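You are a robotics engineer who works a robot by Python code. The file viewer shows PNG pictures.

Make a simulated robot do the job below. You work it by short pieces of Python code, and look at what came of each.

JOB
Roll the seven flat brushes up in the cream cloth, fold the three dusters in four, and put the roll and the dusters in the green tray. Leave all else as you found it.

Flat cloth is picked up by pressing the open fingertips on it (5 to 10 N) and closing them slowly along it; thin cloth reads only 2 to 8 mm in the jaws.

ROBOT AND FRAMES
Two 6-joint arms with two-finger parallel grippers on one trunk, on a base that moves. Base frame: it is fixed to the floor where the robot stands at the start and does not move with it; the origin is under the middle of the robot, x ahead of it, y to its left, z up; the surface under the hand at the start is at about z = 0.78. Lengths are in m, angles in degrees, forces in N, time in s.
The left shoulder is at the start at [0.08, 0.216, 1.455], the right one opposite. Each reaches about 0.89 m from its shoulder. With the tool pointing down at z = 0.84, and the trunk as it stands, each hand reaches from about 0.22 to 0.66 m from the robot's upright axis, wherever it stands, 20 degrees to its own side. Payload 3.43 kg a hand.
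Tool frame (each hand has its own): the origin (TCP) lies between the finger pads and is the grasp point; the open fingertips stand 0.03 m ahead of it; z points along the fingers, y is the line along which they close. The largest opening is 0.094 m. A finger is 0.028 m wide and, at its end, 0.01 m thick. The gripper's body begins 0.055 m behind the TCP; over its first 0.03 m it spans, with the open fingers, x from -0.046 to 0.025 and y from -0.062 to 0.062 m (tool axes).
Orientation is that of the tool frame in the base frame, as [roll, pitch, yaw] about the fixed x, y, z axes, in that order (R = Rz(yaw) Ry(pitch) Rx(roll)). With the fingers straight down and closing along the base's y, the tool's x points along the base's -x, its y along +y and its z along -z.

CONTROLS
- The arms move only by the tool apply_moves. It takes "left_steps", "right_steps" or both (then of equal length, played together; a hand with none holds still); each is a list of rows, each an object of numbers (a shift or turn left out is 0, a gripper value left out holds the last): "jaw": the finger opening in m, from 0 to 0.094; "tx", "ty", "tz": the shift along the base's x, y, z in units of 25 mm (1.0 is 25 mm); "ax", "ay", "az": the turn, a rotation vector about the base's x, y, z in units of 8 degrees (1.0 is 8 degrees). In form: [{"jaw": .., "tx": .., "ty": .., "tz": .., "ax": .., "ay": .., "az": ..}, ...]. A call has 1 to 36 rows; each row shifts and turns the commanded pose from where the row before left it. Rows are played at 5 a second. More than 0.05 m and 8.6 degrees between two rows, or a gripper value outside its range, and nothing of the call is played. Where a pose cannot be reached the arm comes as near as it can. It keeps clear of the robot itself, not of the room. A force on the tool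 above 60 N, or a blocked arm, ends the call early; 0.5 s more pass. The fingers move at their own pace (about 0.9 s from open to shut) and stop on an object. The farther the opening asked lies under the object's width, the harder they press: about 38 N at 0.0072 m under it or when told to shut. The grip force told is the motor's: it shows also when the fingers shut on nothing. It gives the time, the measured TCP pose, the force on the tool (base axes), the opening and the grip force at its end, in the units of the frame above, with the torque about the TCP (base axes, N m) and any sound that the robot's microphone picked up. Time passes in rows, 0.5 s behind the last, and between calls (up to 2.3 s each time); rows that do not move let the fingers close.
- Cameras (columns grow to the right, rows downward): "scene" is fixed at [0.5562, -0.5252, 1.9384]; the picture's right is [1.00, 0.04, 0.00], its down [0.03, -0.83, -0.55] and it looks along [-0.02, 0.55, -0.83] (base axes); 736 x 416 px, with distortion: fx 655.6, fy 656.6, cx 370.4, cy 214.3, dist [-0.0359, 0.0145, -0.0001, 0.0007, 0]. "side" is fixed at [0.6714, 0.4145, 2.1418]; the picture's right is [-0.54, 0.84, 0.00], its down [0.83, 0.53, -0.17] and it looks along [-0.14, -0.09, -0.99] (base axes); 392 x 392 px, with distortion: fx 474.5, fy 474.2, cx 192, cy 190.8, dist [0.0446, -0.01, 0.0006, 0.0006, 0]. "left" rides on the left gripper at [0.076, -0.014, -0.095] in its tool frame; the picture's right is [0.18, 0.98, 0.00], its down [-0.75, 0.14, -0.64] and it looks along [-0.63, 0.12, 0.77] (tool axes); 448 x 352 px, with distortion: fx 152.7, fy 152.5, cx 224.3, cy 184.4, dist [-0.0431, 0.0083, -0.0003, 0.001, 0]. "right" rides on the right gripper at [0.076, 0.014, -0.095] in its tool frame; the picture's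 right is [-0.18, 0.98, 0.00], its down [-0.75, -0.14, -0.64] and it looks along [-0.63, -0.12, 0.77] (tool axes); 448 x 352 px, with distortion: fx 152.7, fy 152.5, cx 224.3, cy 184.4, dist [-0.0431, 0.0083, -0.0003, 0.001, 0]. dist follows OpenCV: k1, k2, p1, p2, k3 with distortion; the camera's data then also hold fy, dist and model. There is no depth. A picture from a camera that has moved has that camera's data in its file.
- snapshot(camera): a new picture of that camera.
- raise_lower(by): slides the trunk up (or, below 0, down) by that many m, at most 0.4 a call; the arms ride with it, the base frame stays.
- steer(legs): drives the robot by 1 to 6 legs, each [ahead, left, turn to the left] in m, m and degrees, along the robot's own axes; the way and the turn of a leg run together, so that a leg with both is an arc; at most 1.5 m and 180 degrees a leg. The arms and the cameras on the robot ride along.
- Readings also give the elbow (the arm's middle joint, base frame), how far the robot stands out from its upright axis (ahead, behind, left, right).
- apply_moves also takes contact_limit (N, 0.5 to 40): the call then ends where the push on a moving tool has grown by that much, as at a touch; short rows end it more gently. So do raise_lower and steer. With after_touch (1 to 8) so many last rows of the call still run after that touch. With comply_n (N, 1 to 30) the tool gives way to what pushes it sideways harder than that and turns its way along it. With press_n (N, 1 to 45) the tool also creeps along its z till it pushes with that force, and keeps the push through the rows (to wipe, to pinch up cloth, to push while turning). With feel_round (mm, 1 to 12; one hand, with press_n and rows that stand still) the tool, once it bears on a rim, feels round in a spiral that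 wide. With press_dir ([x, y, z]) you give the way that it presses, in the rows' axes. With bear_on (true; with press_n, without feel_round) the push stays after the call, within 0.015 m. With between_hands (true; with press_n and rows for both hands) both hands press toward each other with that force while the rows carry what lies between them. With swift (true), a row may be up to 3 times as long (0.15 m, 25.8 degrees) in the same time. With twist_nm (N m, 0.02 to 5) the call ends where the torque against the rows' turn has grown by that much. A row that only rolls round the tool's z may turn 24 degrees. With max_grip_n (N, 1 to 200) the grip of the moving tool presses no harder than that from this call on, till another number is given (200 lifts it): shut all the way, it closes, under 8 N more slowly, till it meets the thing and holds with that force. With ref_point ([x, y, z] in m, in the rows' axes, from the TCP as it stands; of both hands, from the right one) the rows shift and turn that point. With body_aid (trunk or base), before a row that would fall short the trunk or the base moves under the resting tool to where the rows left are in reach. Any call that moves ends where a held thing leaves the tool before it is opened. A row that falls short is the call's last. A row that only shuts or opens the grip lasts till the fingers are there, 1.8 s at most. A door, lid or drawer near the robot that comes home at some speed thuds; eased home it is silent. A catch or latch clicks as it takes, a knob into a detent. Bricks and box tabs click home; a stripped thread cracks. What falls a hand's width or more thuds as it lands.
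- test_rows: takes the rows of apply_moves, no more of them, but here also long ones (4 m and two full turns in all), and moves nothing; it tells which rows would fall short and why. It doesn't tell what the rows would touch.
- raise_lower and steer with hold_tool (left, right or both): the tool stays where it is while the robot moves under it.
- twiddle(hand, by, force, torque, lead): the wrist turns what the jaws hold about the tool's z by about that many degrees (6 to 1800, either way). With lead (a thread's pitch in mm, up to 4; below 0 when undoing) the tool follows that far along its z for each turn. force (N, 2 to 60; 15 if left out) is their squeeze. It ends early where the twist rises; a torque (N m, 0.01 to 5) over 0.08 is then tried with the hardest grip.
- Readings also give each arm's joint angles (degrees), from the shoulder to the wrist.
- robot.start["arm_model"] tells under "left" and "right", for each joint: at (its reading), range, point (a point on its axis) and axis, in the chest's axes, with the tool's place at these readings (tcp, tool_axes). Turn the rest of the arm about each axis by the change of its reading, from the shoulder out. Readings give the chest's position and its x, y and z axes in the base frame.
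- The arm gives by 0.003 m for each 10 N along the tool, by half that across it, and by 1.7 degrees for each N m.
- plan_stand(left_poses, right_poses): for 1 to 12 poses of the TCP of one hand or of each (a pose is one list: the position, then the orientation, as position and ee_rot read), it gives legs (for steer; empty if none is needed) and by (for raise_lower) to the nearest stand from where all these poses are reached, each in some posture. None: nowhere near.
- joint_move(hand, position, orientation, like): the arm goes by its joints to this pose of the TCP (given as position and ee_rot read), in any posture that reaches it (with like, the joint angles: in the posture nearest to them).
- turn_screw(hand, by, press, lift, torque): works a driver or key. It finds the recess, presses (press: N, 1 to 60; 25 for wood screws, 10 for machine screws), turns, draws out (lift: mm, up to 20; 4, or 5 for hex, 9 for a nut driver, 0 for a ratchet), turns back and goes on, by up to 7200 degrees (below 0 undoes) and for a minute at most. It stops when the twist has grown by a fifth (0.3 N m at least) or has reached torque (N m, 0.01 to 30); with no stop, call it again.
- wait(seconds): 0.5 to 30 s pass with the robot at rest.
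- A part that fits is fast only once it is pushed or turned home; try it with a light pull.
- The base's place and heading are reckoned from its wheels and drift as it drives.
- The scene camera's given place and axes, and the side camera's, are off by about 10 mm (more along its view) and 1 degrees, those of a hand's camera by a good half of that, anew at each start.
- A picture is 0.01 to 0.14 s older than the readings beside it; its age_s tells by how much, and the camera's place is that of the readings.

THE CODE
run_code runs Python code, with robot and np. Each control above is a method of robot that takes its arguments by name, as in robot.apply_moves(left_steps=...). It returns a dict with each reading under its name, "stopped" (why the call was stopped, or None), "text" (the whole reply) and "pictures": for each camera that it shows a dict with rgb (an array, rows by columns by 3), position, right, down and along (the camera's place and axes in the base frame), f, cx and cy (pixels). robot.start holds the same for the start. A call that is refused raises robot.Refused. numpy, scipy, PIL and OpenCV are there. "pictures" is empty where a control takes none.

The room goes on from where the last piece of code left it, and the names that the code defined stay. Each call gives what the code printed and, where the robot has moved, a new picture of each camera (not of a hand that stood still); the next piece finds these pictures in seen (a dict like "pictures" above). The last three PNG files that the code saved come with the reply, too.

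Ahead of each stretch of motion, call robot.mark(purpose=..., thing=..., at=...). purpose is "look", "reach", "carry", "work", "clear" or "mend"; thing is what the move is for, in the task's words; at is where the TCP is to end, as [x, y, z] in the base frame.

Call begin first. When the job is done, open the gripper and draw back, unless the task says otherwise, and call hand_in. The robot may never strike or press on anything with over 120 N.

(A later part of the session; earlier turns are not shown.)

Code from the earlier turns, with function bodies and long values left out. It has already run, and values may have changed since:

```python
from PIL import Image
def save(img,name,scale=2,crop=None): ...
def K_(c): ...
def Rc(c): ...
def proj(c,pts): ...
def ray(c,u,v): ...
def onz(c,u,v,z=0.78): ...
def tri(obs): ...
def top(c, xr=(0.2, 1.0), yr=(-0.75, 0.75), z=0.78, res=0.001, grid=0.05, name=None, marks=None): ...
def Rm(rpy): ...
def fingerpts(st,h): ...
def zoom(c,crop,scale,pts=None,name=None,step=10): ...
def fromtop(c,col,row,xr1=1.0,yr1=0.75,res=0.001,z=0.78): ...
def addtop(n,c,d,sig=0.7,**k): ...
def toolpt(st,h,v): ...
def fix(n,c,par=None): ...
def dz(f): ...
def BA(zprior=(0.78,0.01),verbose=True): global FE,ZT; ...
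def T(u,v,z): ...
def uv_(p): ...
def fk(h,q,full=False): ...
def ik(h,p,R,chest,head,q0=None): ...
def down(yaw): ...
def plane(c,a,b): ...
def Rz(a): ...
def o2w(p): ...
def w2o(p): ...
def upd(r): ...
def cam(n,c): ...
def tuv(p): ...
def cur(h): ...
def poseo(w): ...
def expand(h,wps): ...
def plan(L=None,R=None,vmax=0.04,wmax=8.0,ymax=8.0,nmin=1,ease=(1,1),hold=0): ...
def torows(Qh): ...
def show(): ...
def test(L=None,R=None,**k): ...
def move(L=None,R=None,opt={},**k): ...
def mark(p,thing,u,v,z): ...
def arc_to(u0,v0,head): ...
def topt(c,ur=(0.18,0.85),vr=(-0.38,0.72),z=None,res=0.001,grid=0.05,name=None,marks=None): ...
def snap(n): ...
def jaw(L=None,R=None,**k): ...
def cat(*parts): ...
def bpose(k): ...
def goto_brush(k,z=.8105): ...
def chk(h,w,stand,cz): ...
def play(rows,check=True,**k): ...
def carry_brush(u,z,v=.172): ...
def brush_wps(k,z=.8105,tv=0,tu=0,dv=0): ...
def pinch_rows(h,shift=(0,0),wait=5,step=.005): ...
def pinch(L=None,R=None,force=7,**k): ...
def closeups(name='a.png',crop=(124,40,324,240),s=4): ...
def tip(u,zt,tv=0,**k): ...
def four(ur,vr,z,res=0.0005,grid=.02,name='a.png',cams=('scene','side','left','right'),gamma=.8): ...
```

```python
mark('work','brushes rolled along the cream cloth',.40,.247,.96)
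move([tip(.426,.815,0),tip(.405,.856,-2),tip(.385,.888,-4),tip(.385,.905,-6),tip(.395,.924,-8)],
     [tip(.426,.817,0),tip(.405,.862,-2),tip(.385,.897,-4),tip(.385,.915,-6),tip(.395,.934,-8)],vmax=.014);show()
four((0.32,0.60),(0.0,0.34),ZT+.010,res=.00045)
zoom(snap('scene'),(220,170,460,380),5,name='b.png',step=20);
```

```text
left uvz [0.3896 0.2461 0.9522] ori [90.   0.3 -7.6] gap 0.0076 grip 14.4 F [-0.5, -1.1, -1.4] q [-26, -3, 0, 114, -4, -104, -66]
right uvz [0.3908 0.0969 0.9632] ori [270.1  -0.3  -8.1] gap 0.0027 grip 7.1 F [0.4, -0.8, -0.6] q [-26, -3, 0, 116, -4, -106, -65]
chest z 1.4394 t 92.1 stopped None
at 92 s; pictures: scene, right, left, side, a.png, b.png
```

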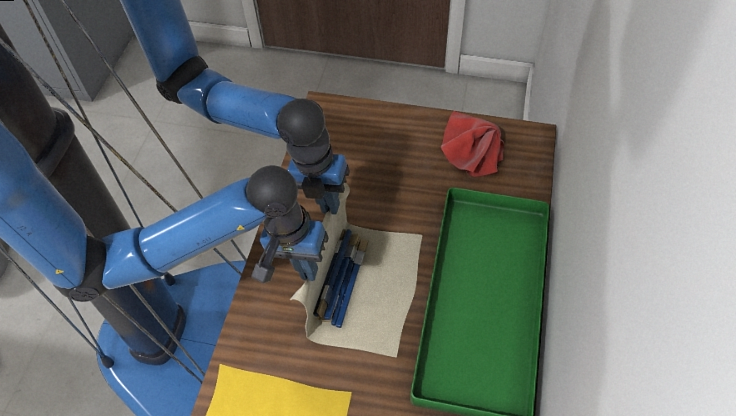

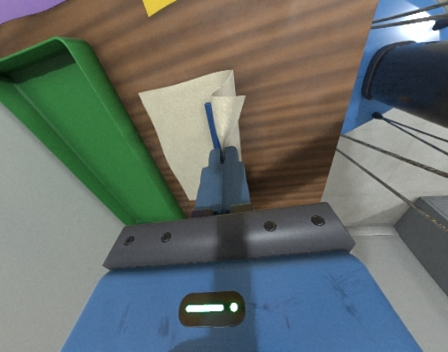

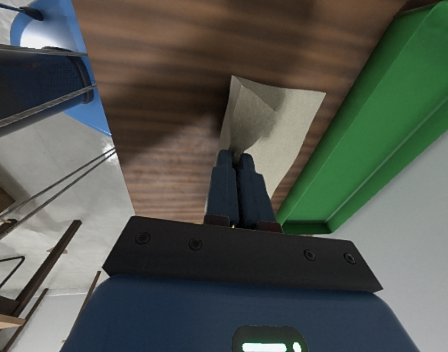

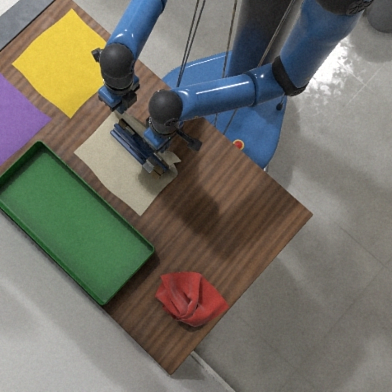

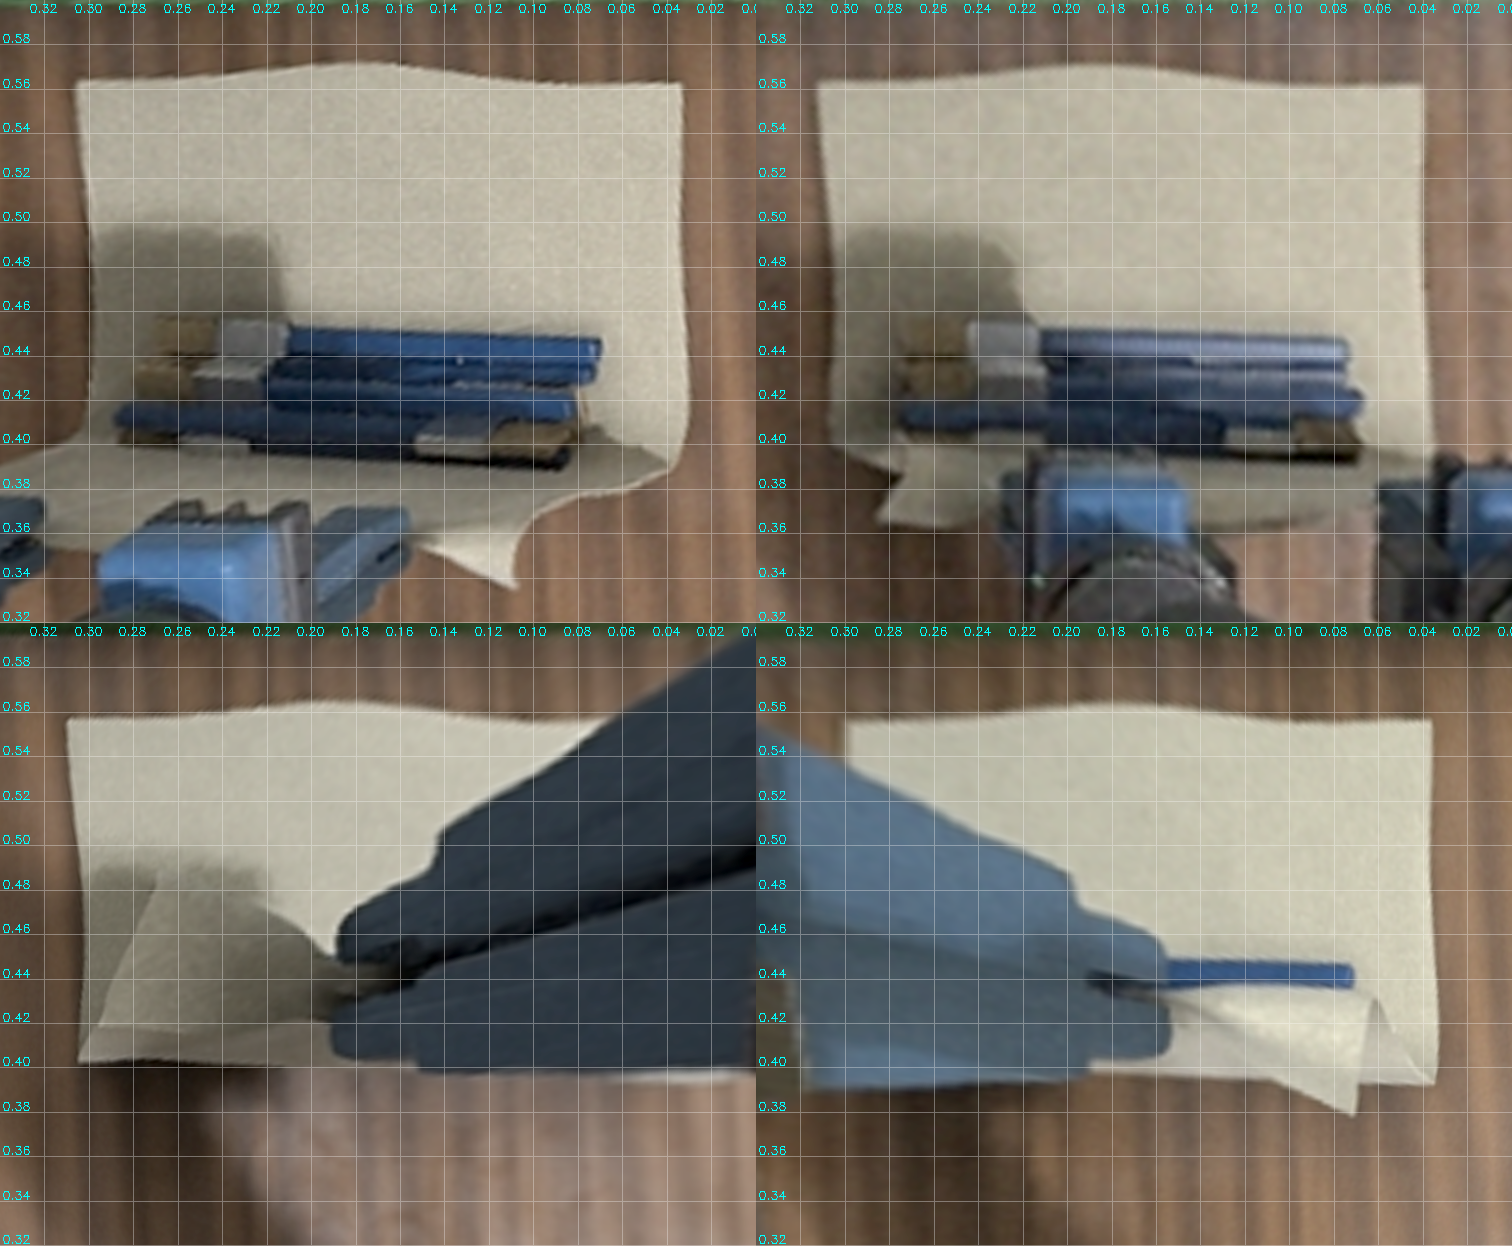

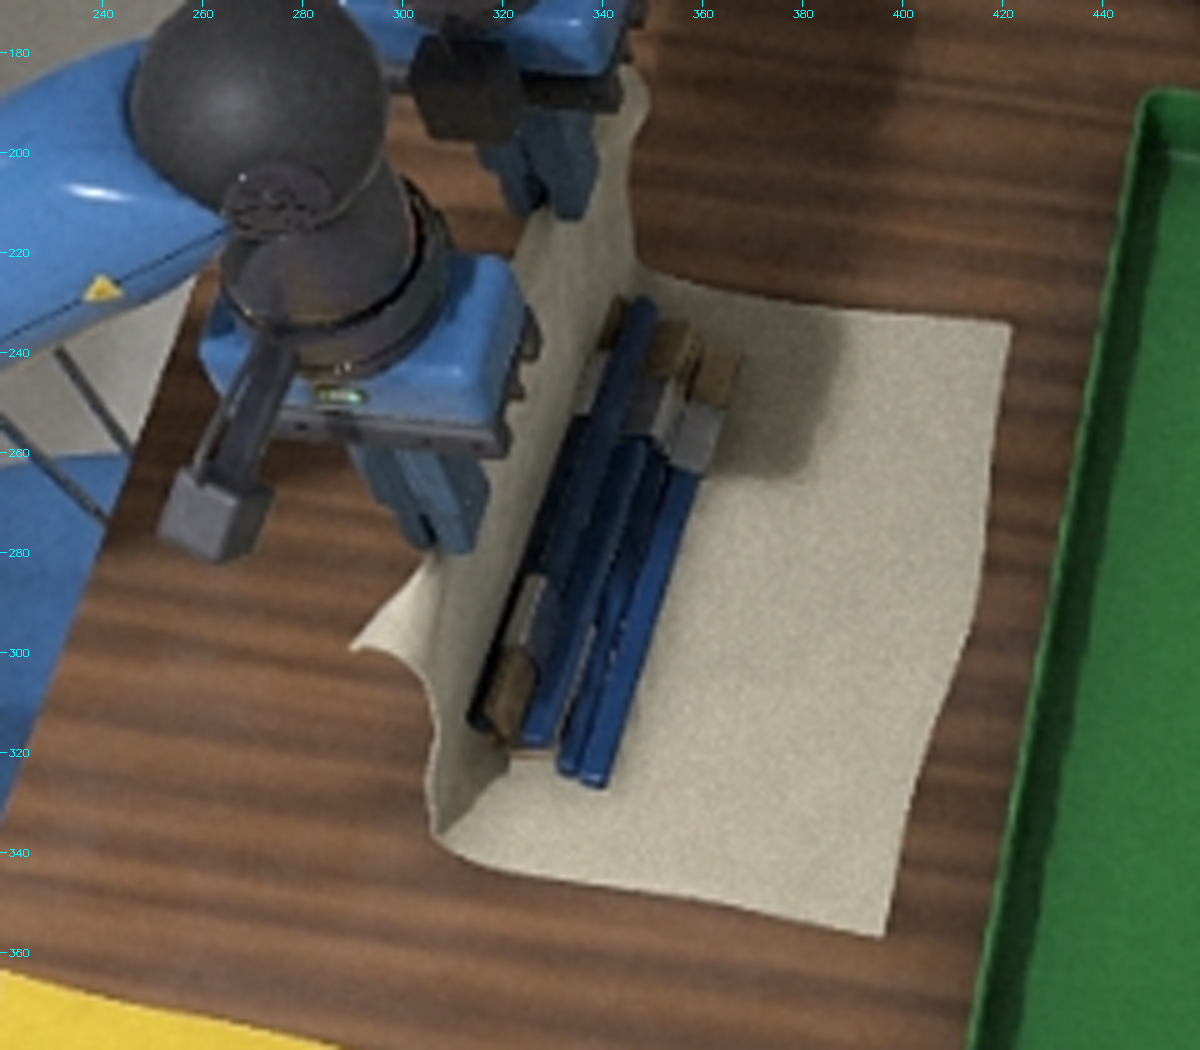

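```python
move([tip(.412,.942,-11)],[tip(.414,.958,-12)],vmax=.008);show()
four((0.32,0.60),(0.0,0.34),ZT+.010,res=.00045,cams=('scene','side'))
zoom(snap('scene'),(220,170,460,380),5,name='b.png',step=20);
```

```text
left uvz [0.4072 0.2462 0.9712] ori [ 89.7   0.2 -11.1] gap 0.0076 grip 14.3 F [-0.7, 0.7, -0.3] q [-26, -2, 0, 116, -5, -104, -67]
right uvz [0.4074 0.0972 0.9865] ori [270.1   0.1 -11.8] gap 0.0027 grip 6.9 F [1.3, -0.5, -0.7] q [-26, -2, 0, 119, -5, -106, -66]
chest z 1.4394 t 93.9 stopped None
at 94 s; pictures: scene, right, left, side, a.png, b.png
```

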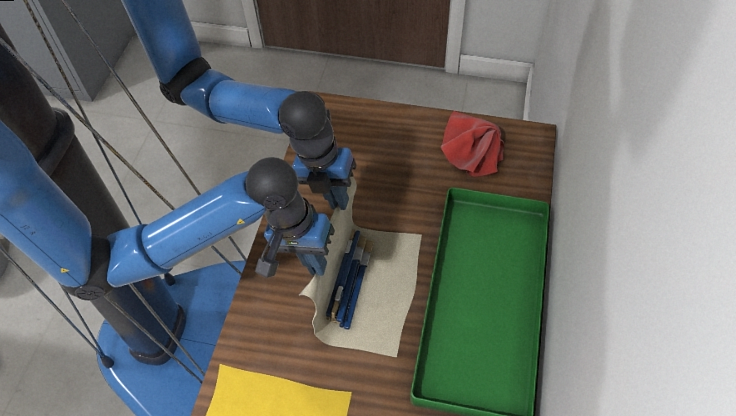

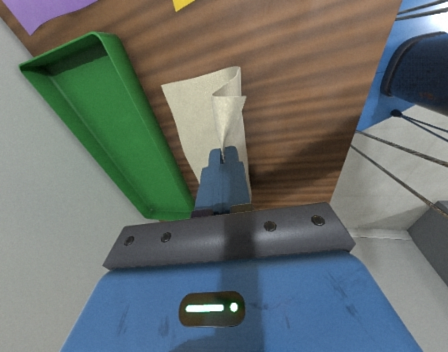

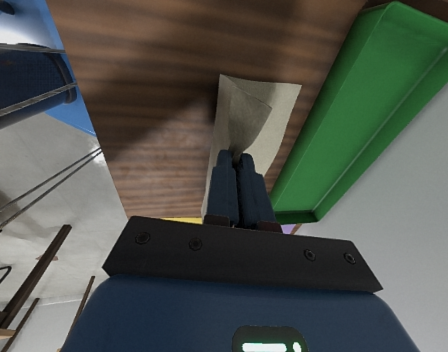

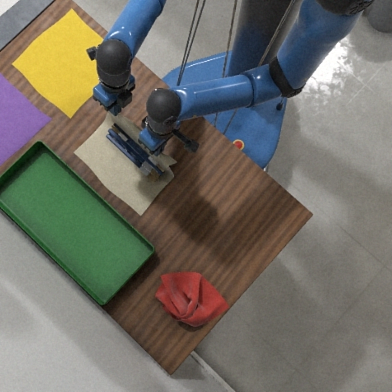

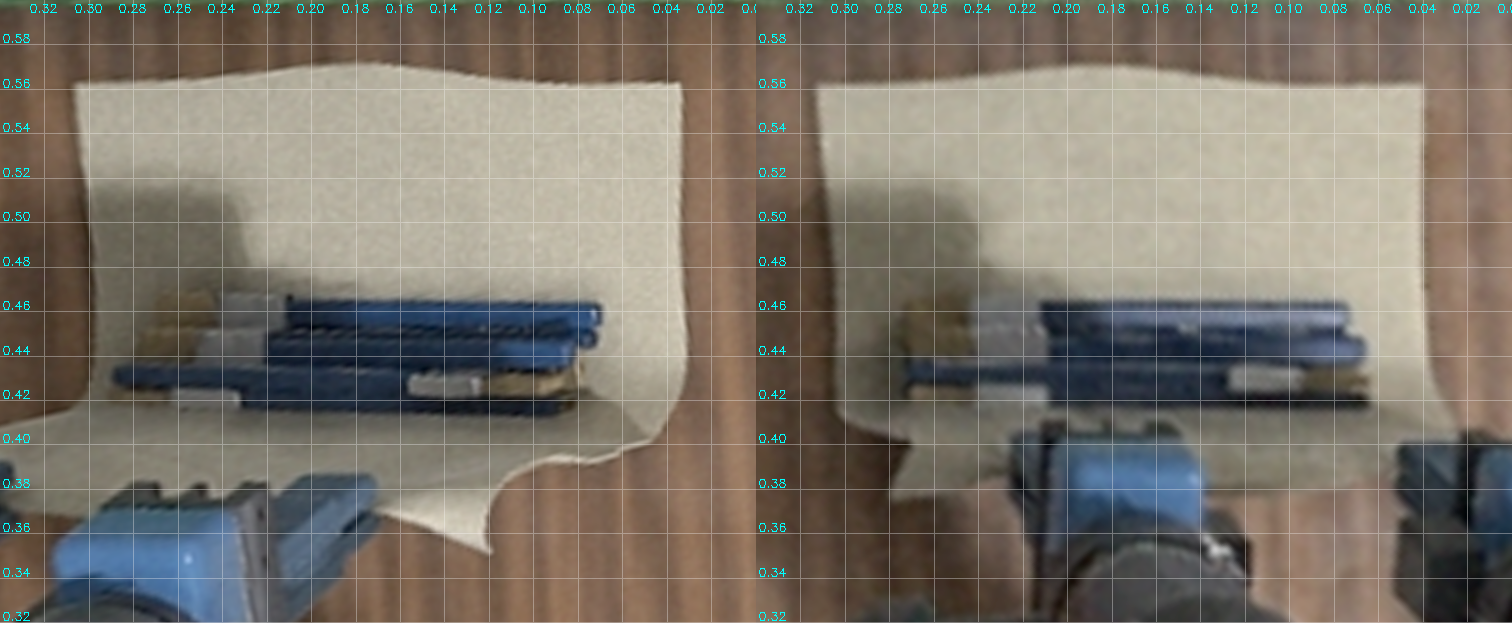

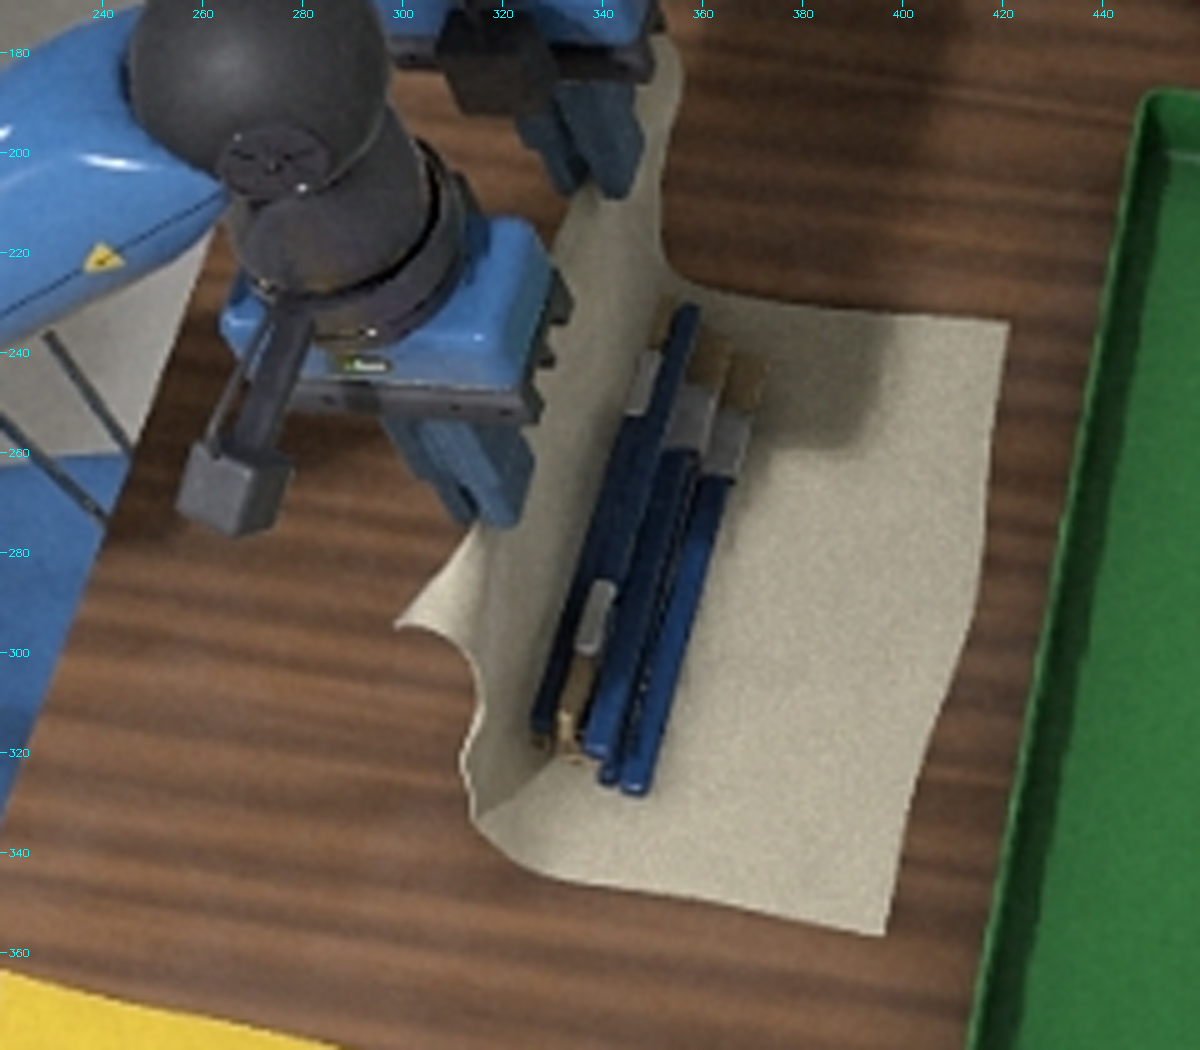

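```python
move([tip(.436,.964,-14)],[tip(.436,.978,-15)],vmax=.008);show()
four((0.32,0.60),(0.0,0.34),ZT+.010,res=.00045,cams=('scene','side'))
zoom(snap('scene'),(220,170,460,380),5,name='b.png',step=20);
```

```text
left uvz [0.4285 0.2461 0.9935] ori [ 89.7   0.1 -13.8] gap 0.0076 grip 14.4 F [1.4, 1.4, -0.5] q [-25, 1, 0, 117, -6, -105, -68]
right uvz [0.4286 0.0969 1.0072] ori [270.1   0.1 -15.2] gap 0.0027 grip 6.6 F [-0.1, -2.2, 0.3] q [-25, 1, 0, 120, -7, -106, -68]
chest z 1.4394 t 95.7 stopped None
at 96 s; pictures: scene, right, left, side, a.png, b.png
```

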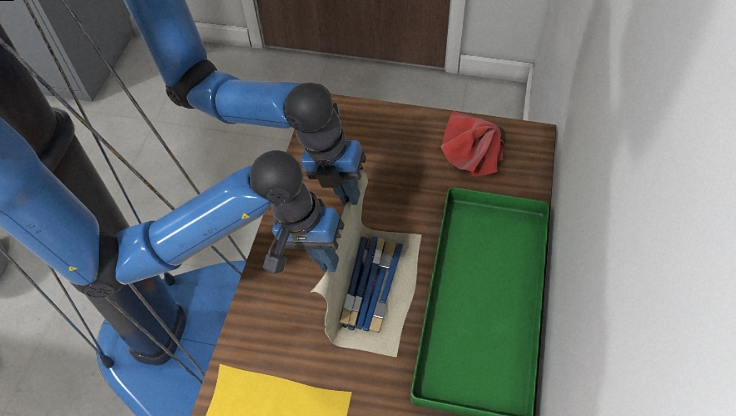

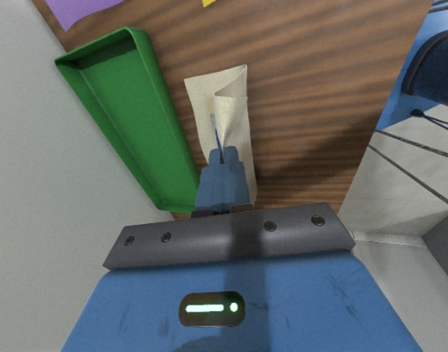

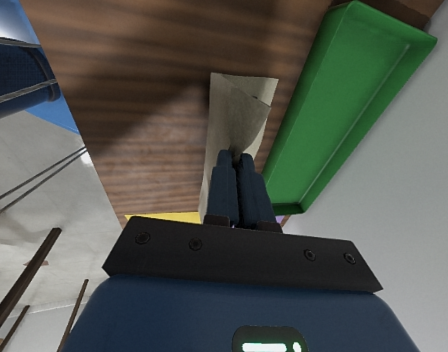

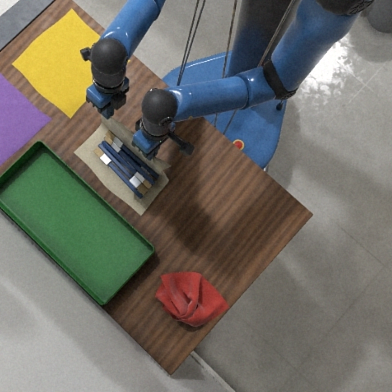

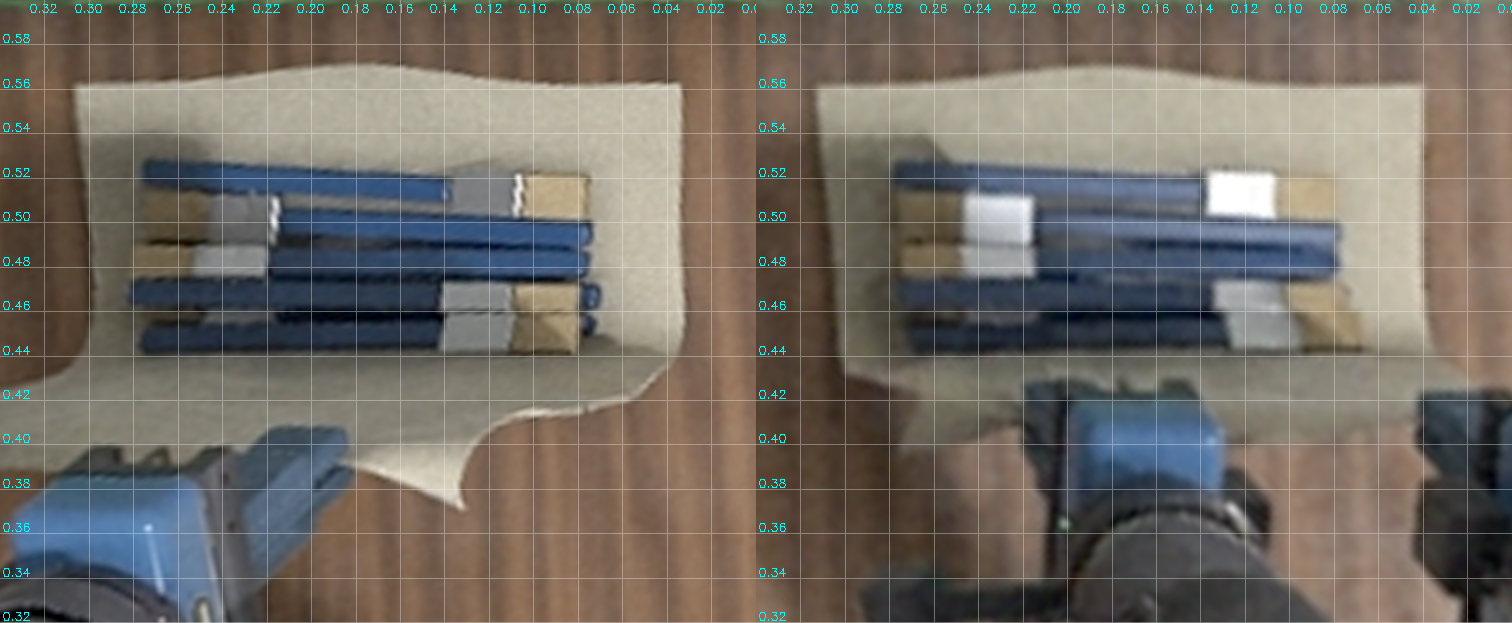

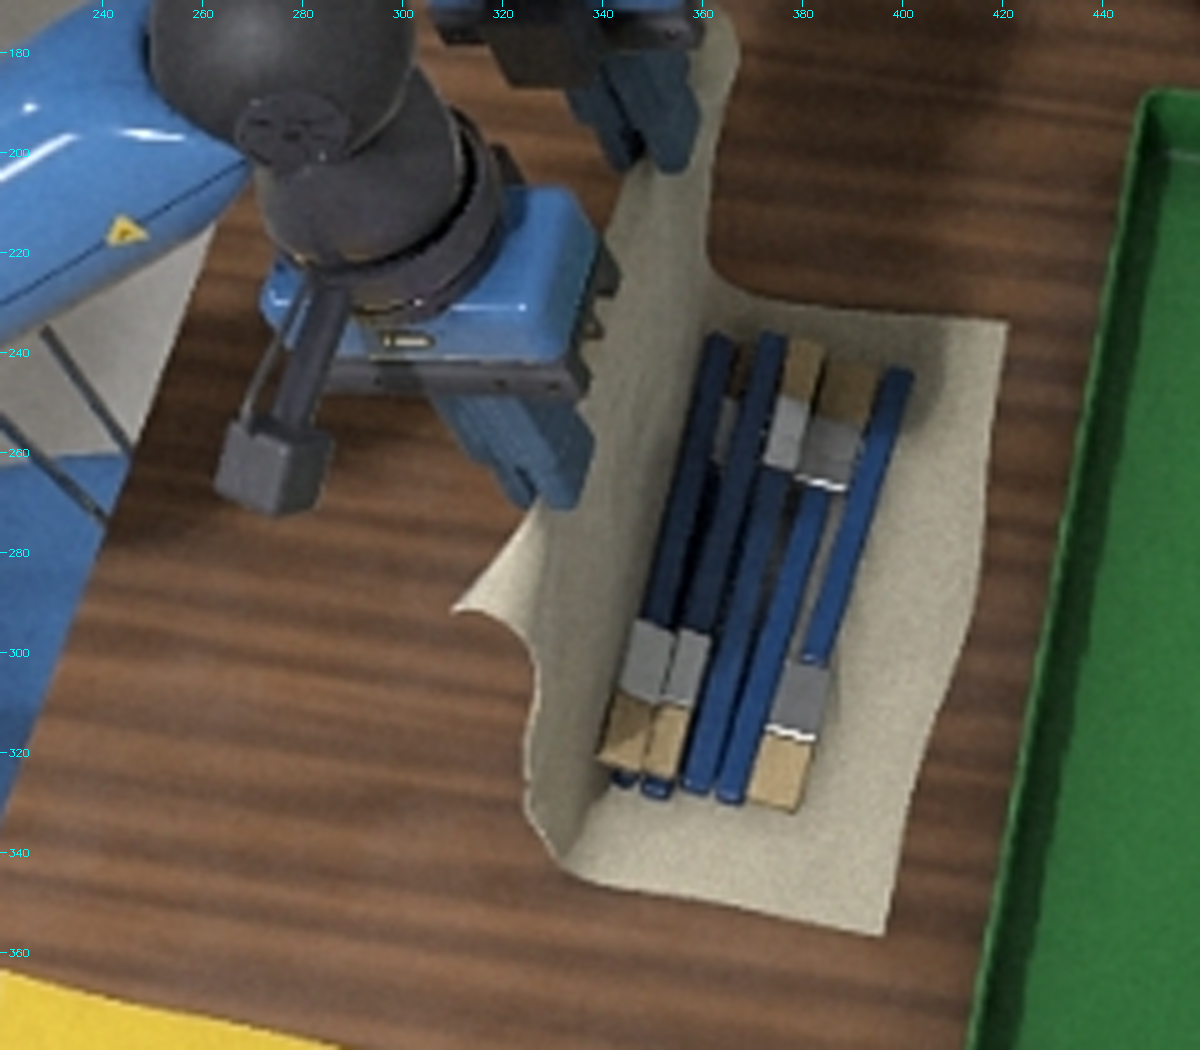

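```python
mark('mend','cream cloth laid back flat',.266,.247,.817)
move([tip(.40,.953,-12),tip(.355,.924,-9),tip(.308,.875,-6),tip(.277,.825,-2),tip(.266,.787,0)],
     [tip(.398,.965,-12),tip(.35,.935,-9),tip(.30,.883,-6),tip(.268,.828,-2),tip(.256,.787,0)],vmax=.022);show()
jaw(.034,.034)
move([dict(z=.835),dict(u=.30,v=.26,z=.875,jaw=.028)],[dict(z=.835),dict(u=.29,v=.05,z=.875,jaw=.028)]);show()
four((0.2,0.60),(0.0,0.34),ZT+.010,res=.0005)
zoom(snap('scene'),(220,170,460,380),5,name='b.png',step=20);
```

```text
left uvz [0.2655 0.2466 0.817 ] ori [89.9  0.3 -0.3] gap 0.0076 grip 14.2 F [-0.4, -1.3, 1.0] q [-36, -18, 0, 103, 0, -86, -54]
right uvz [0.2563 0.0973 0.8167] ori [270.   -0.2  -0.2] gap 0.0027 grip 6.9 F [1.2, 0.4, 1.9] q [-38, -19, 0, 104, 0, -85, -52]
chest z 1.4394 t 99.4 stopped None
left uvz [0.2996 0.2604 0.8758] ori [89.9  0.1 -0.4] gap 0.0274 grip 0.0 F [0.6, -1.8, 0.2] q [-29, -15, 0, 112, 0, -97, -61]
right uvz [0.2891 0.05   0.8762] ori [270.    0.2  -0.1] gap 0.0274 grip 0.0 F [1.7, 0.8, -0.1] q [-23, -19, 0, 115, 0, -96, -66]
chest z 1.4394 t 101.6 stopped None
at 102 s; pictures: scene, right, left, side, a.png, b.png
```

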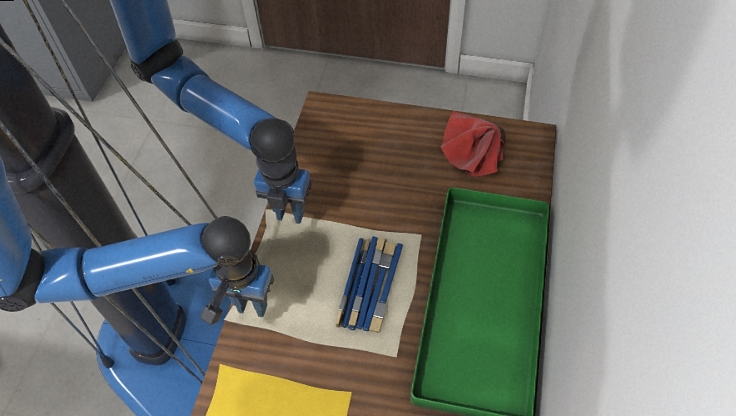

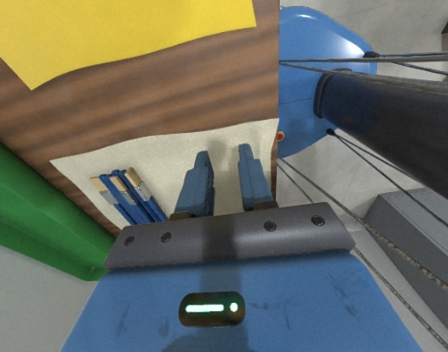

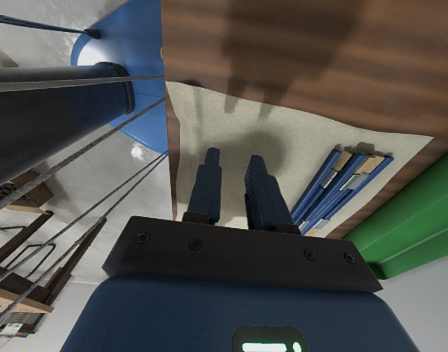

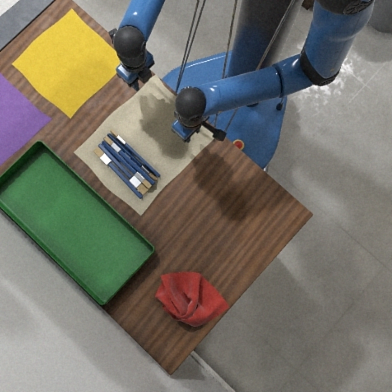

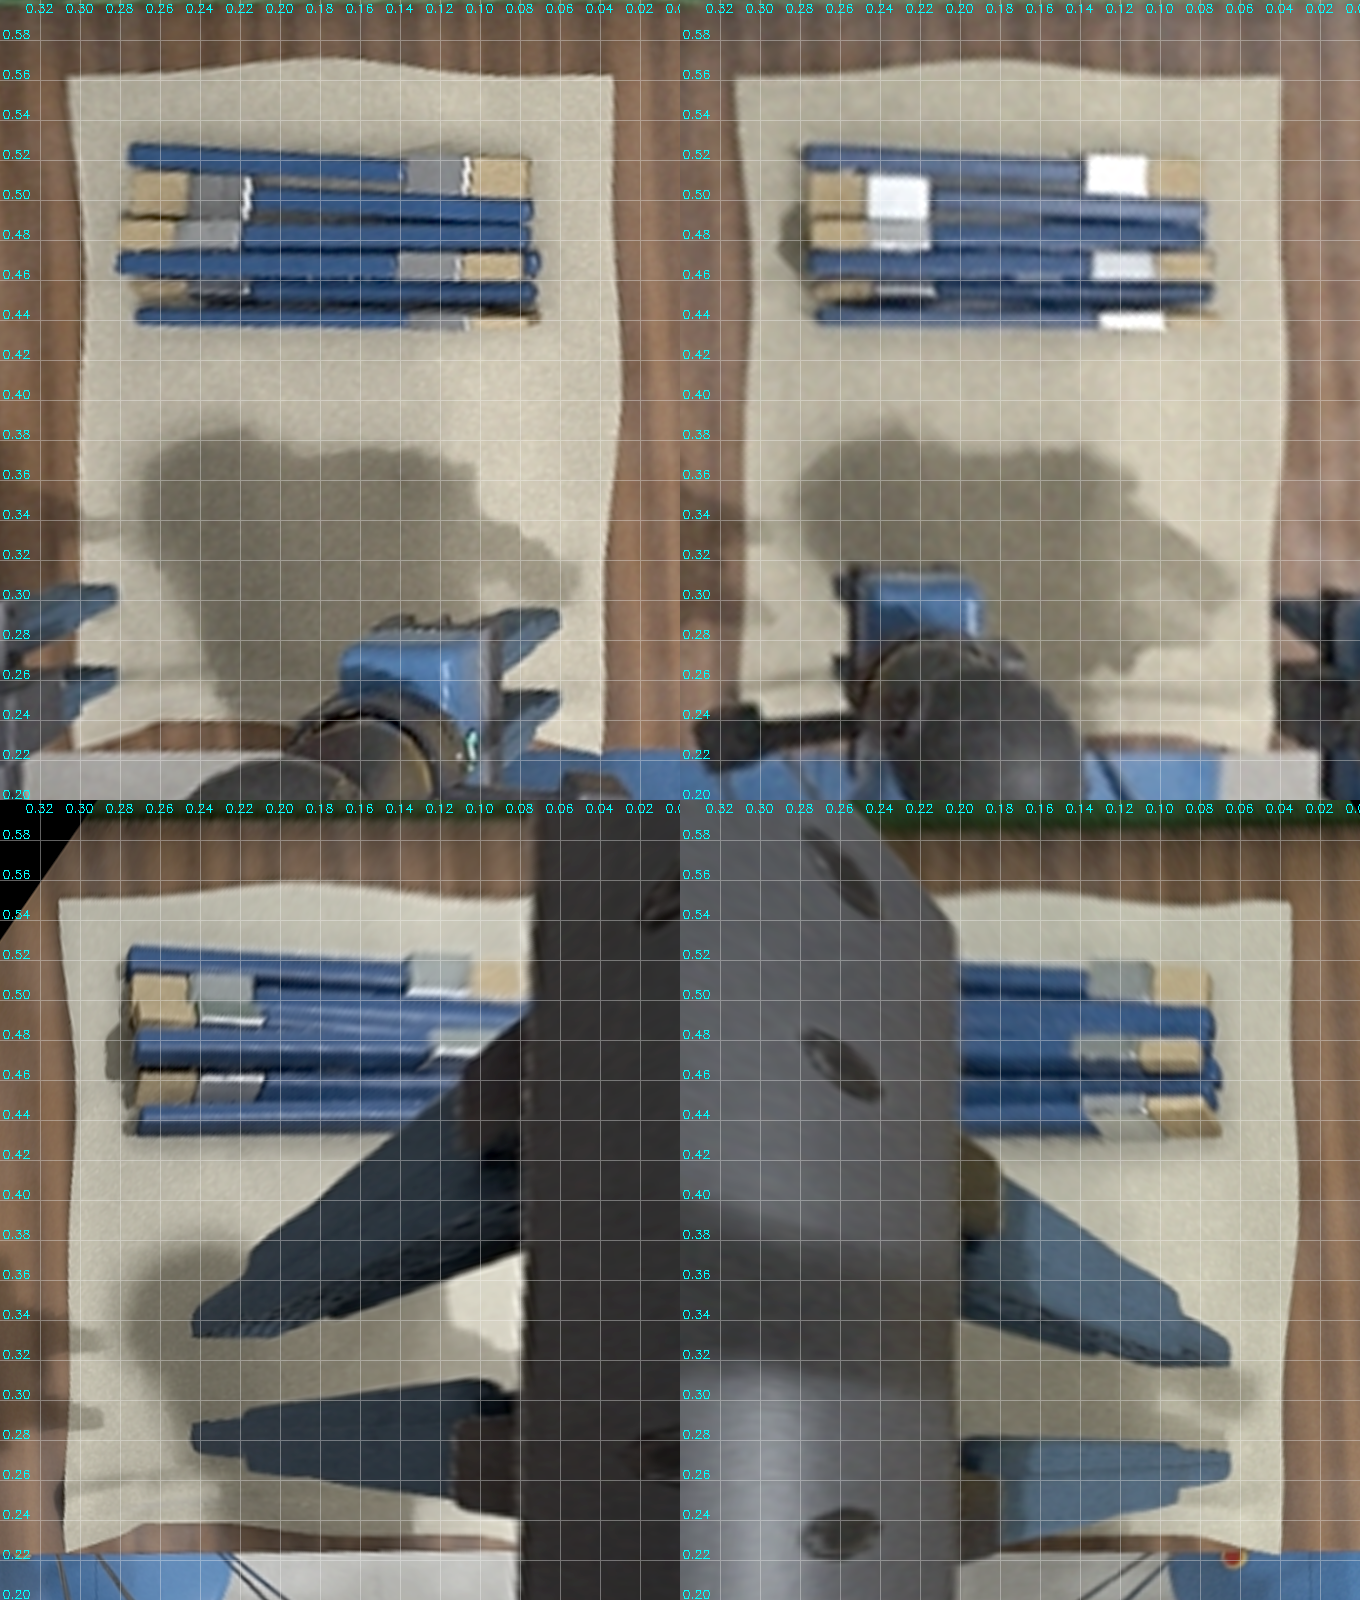

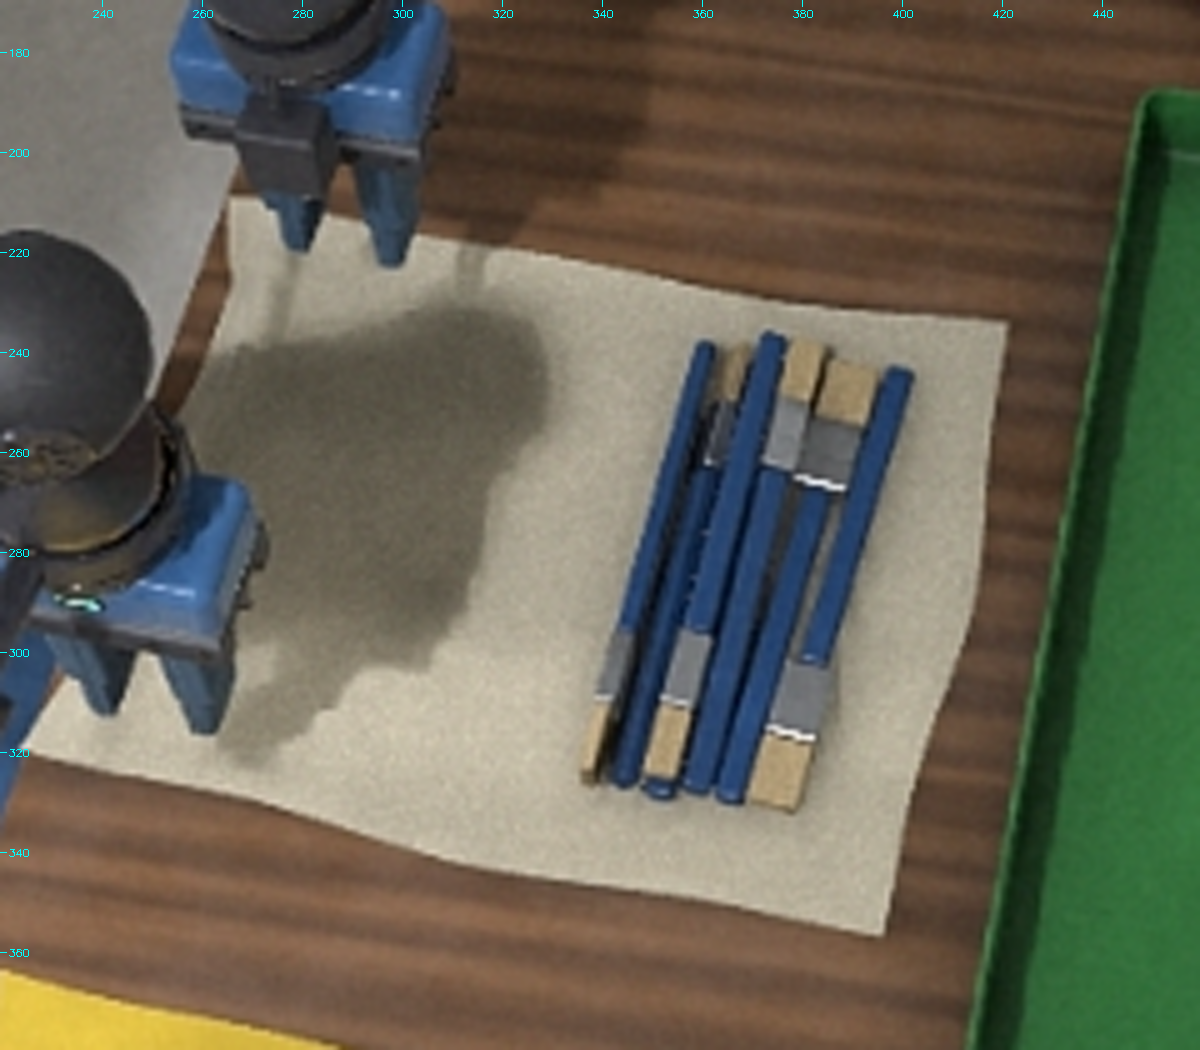

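```python
mark('reach','cream cloth far corners',.541,.296,.812)
move([dict(u=.45,v=.285,z=.868,jaw=.032),dict(u=.541,v=.296,z=.838,yaw=90,tu=0,tv=0),dict(z=.817)],
     [dict(u=.45,v=.053,z=.868,jaw=.032),dict(u=.541,v=.054,z=.838,yaw=270,tu=0,tv=0),dict(z=.817)]);show()
i1=topt(snap('left'),ur=(0.46,0.6),vr=(0.22,0.36),res=0.0002,z=ZT+.004,grid=.01)
i2=topt(snap('right'),ur=(0.46,0.6),vr=(-0.02,0.12),res=0.0002,z=ZT+.004,grid=.01)
Image.fromarray(np.hstack([i1[:700,:700],i2[:700,:700]])).save('a.png')
```

```text
left uvz [0.5415 0.2953 0.8167] ori [89.8  0.   0. ] gap 0.0315 grip 0.1 F [0.7, -1.4, 0.5] q [-11, 23, 0, 55, 0, -78, -79]
right uvz [0.5419 0.054  0.8164] ori [270.   -0.3   0.1] gap 0.0304 grip 0.1 F [1.2, 0.4, 1.7] q [-12, 23, 0, 55, 0, -79, -78]
chest z 1.4394 t 103.9 stopped None
at 104 s; pictures: scene, right, left, side, a.png
```

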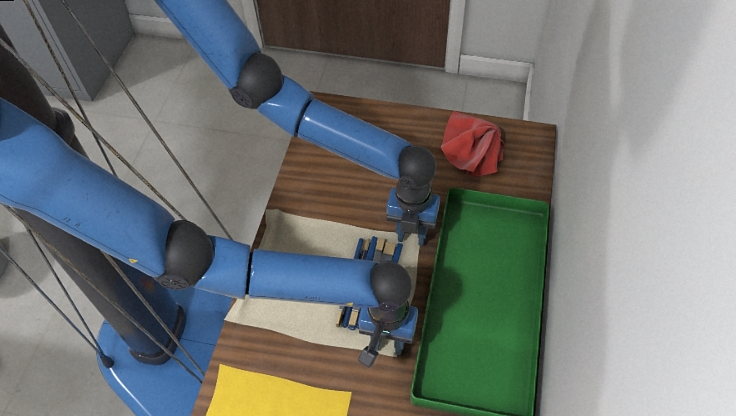

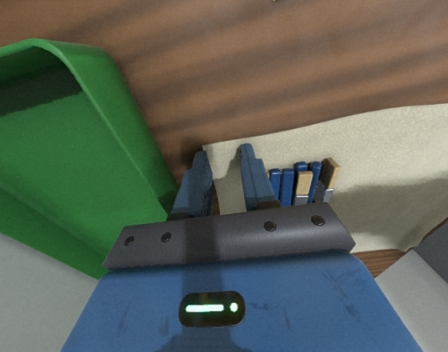

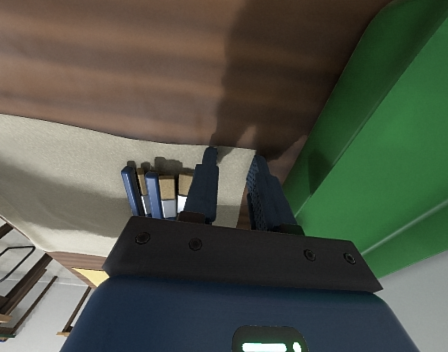

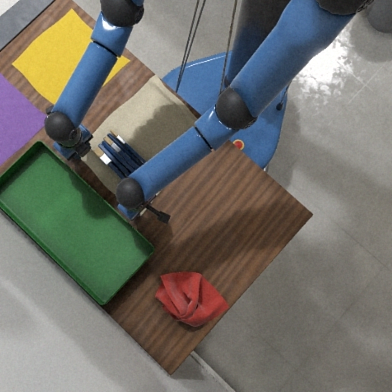

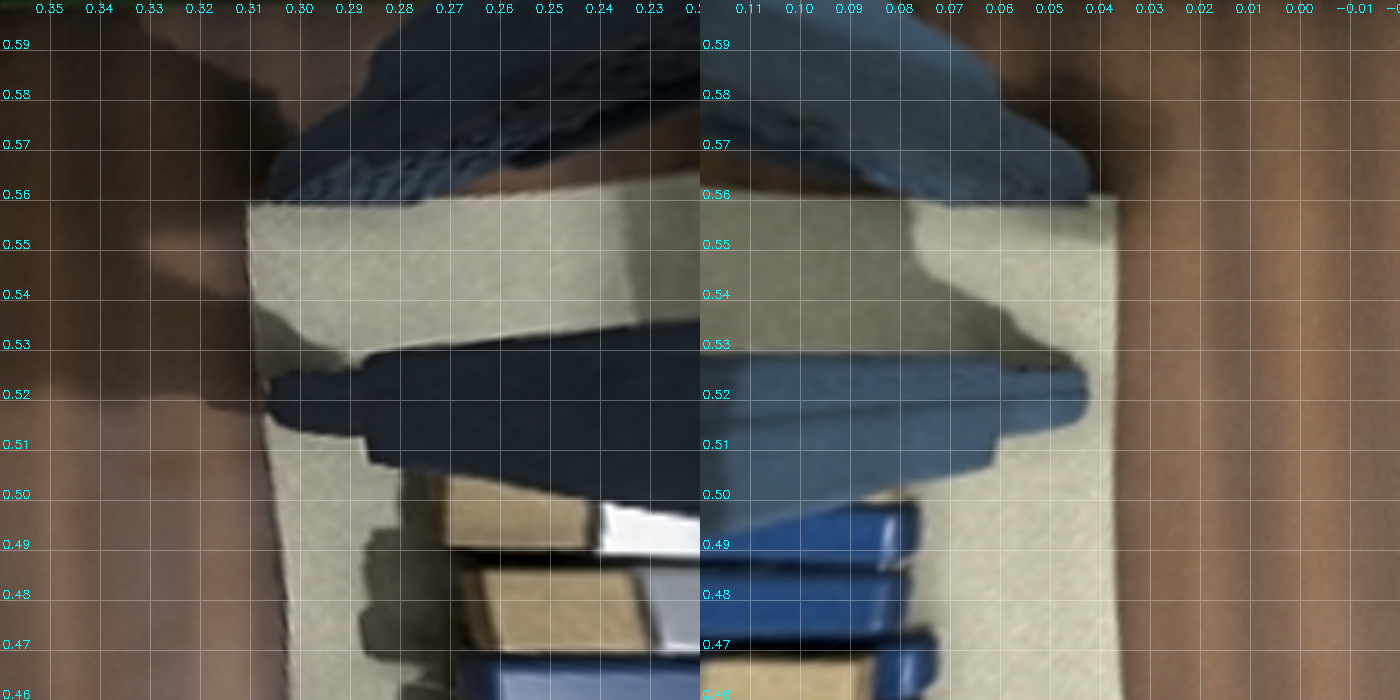

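```python
mark('work','cream cloth far corners',.537,.296,.812)
move([dict(u=.537,v=.296,z=.8135)],[dict(u=.5375,v=.054,z=.8135)])
pinch((0,0),(0,0),force=8,wait=4);show();closeups()
```

```text
left uvz [0.5373 0.2959 0.8115] ori [89.9  0.   0. ] gap 0.008 grip 14.2 F [0.0, -2.1, 7.7] q [-11, 23, 0, 54, 0, -78, -79]
right uvz [0.5374 0.0546 0.8115] ori [269.9  -0.4  -0.1] gap 0.008 grip 17.1 F [1.5, -0.6, 9.0] q [-12, 23, 0, 55, 0, -78, -78]
chest z 1.4394 t 112.5 stopped None
at 113 s; pictures: scene, right, left, side, a.png
```

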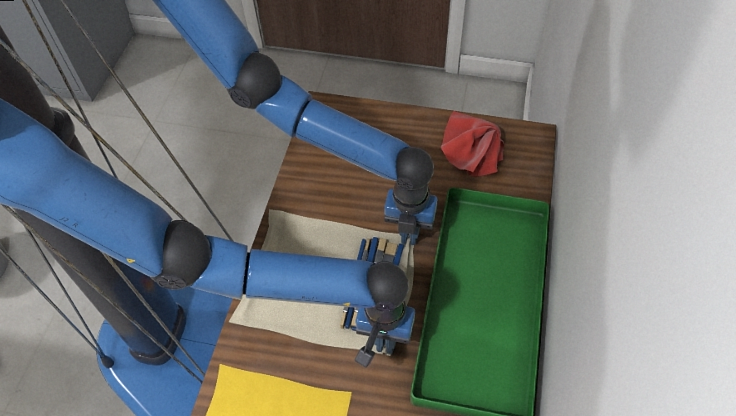

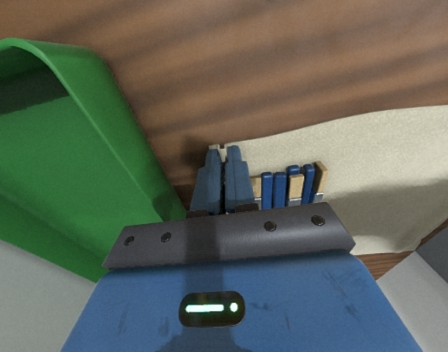

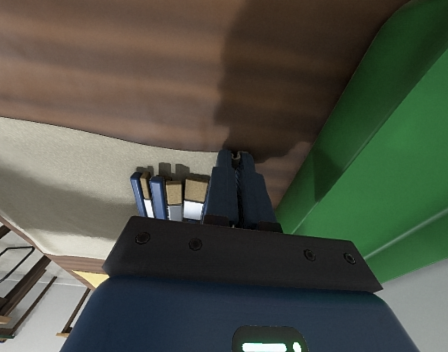

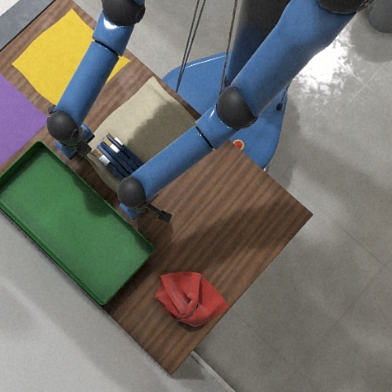

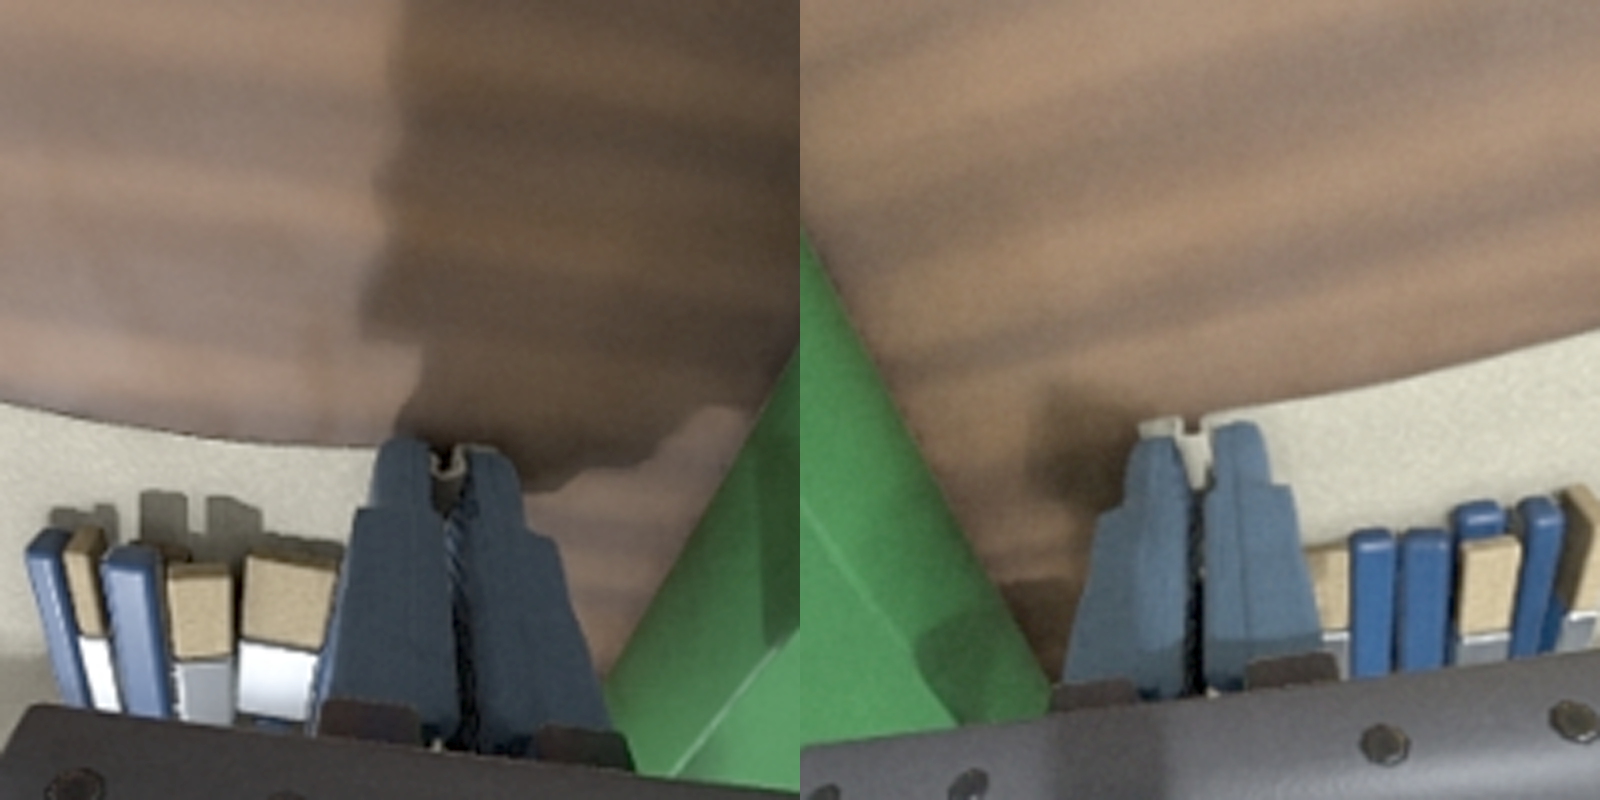

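```python
mark('work','cream cloth rolled over the brushes',.49,.296,.862)
move([tip(.535,.795),tip(.518,.812),tip(.497,.828)],[tip(.535,.795),tip(.518,.812),tip(.497,.828)],vmax=.008);show()
four((0.36,0.60),(0.0,0.34),ZT+.012,res=.00045)
zoom(snap('scene'),(260,170,460,380),5,name='b.png',step=20);
```

```text
left uvz [0.4968 0.2962 0.8545] ori [89.9  0.1  0.2] gap 0.008 grip 13.7 F [1.2, -1.7, -0.9] q [-12, 13, 0, 77, 0, -90, -78]
right uvz [0.4964 0.0543 0.8541] ori [270.   -0.5   0.1] gap 0.008 grip 16.4 F [1.2, 0.2, 0.8] q [-13, 13, 0, 77, 0, -90, -76]
chest z 1.4393 t 114.9 stopped None
at 115 s; pictures: scene, right, left, side, a.png, b.png
```

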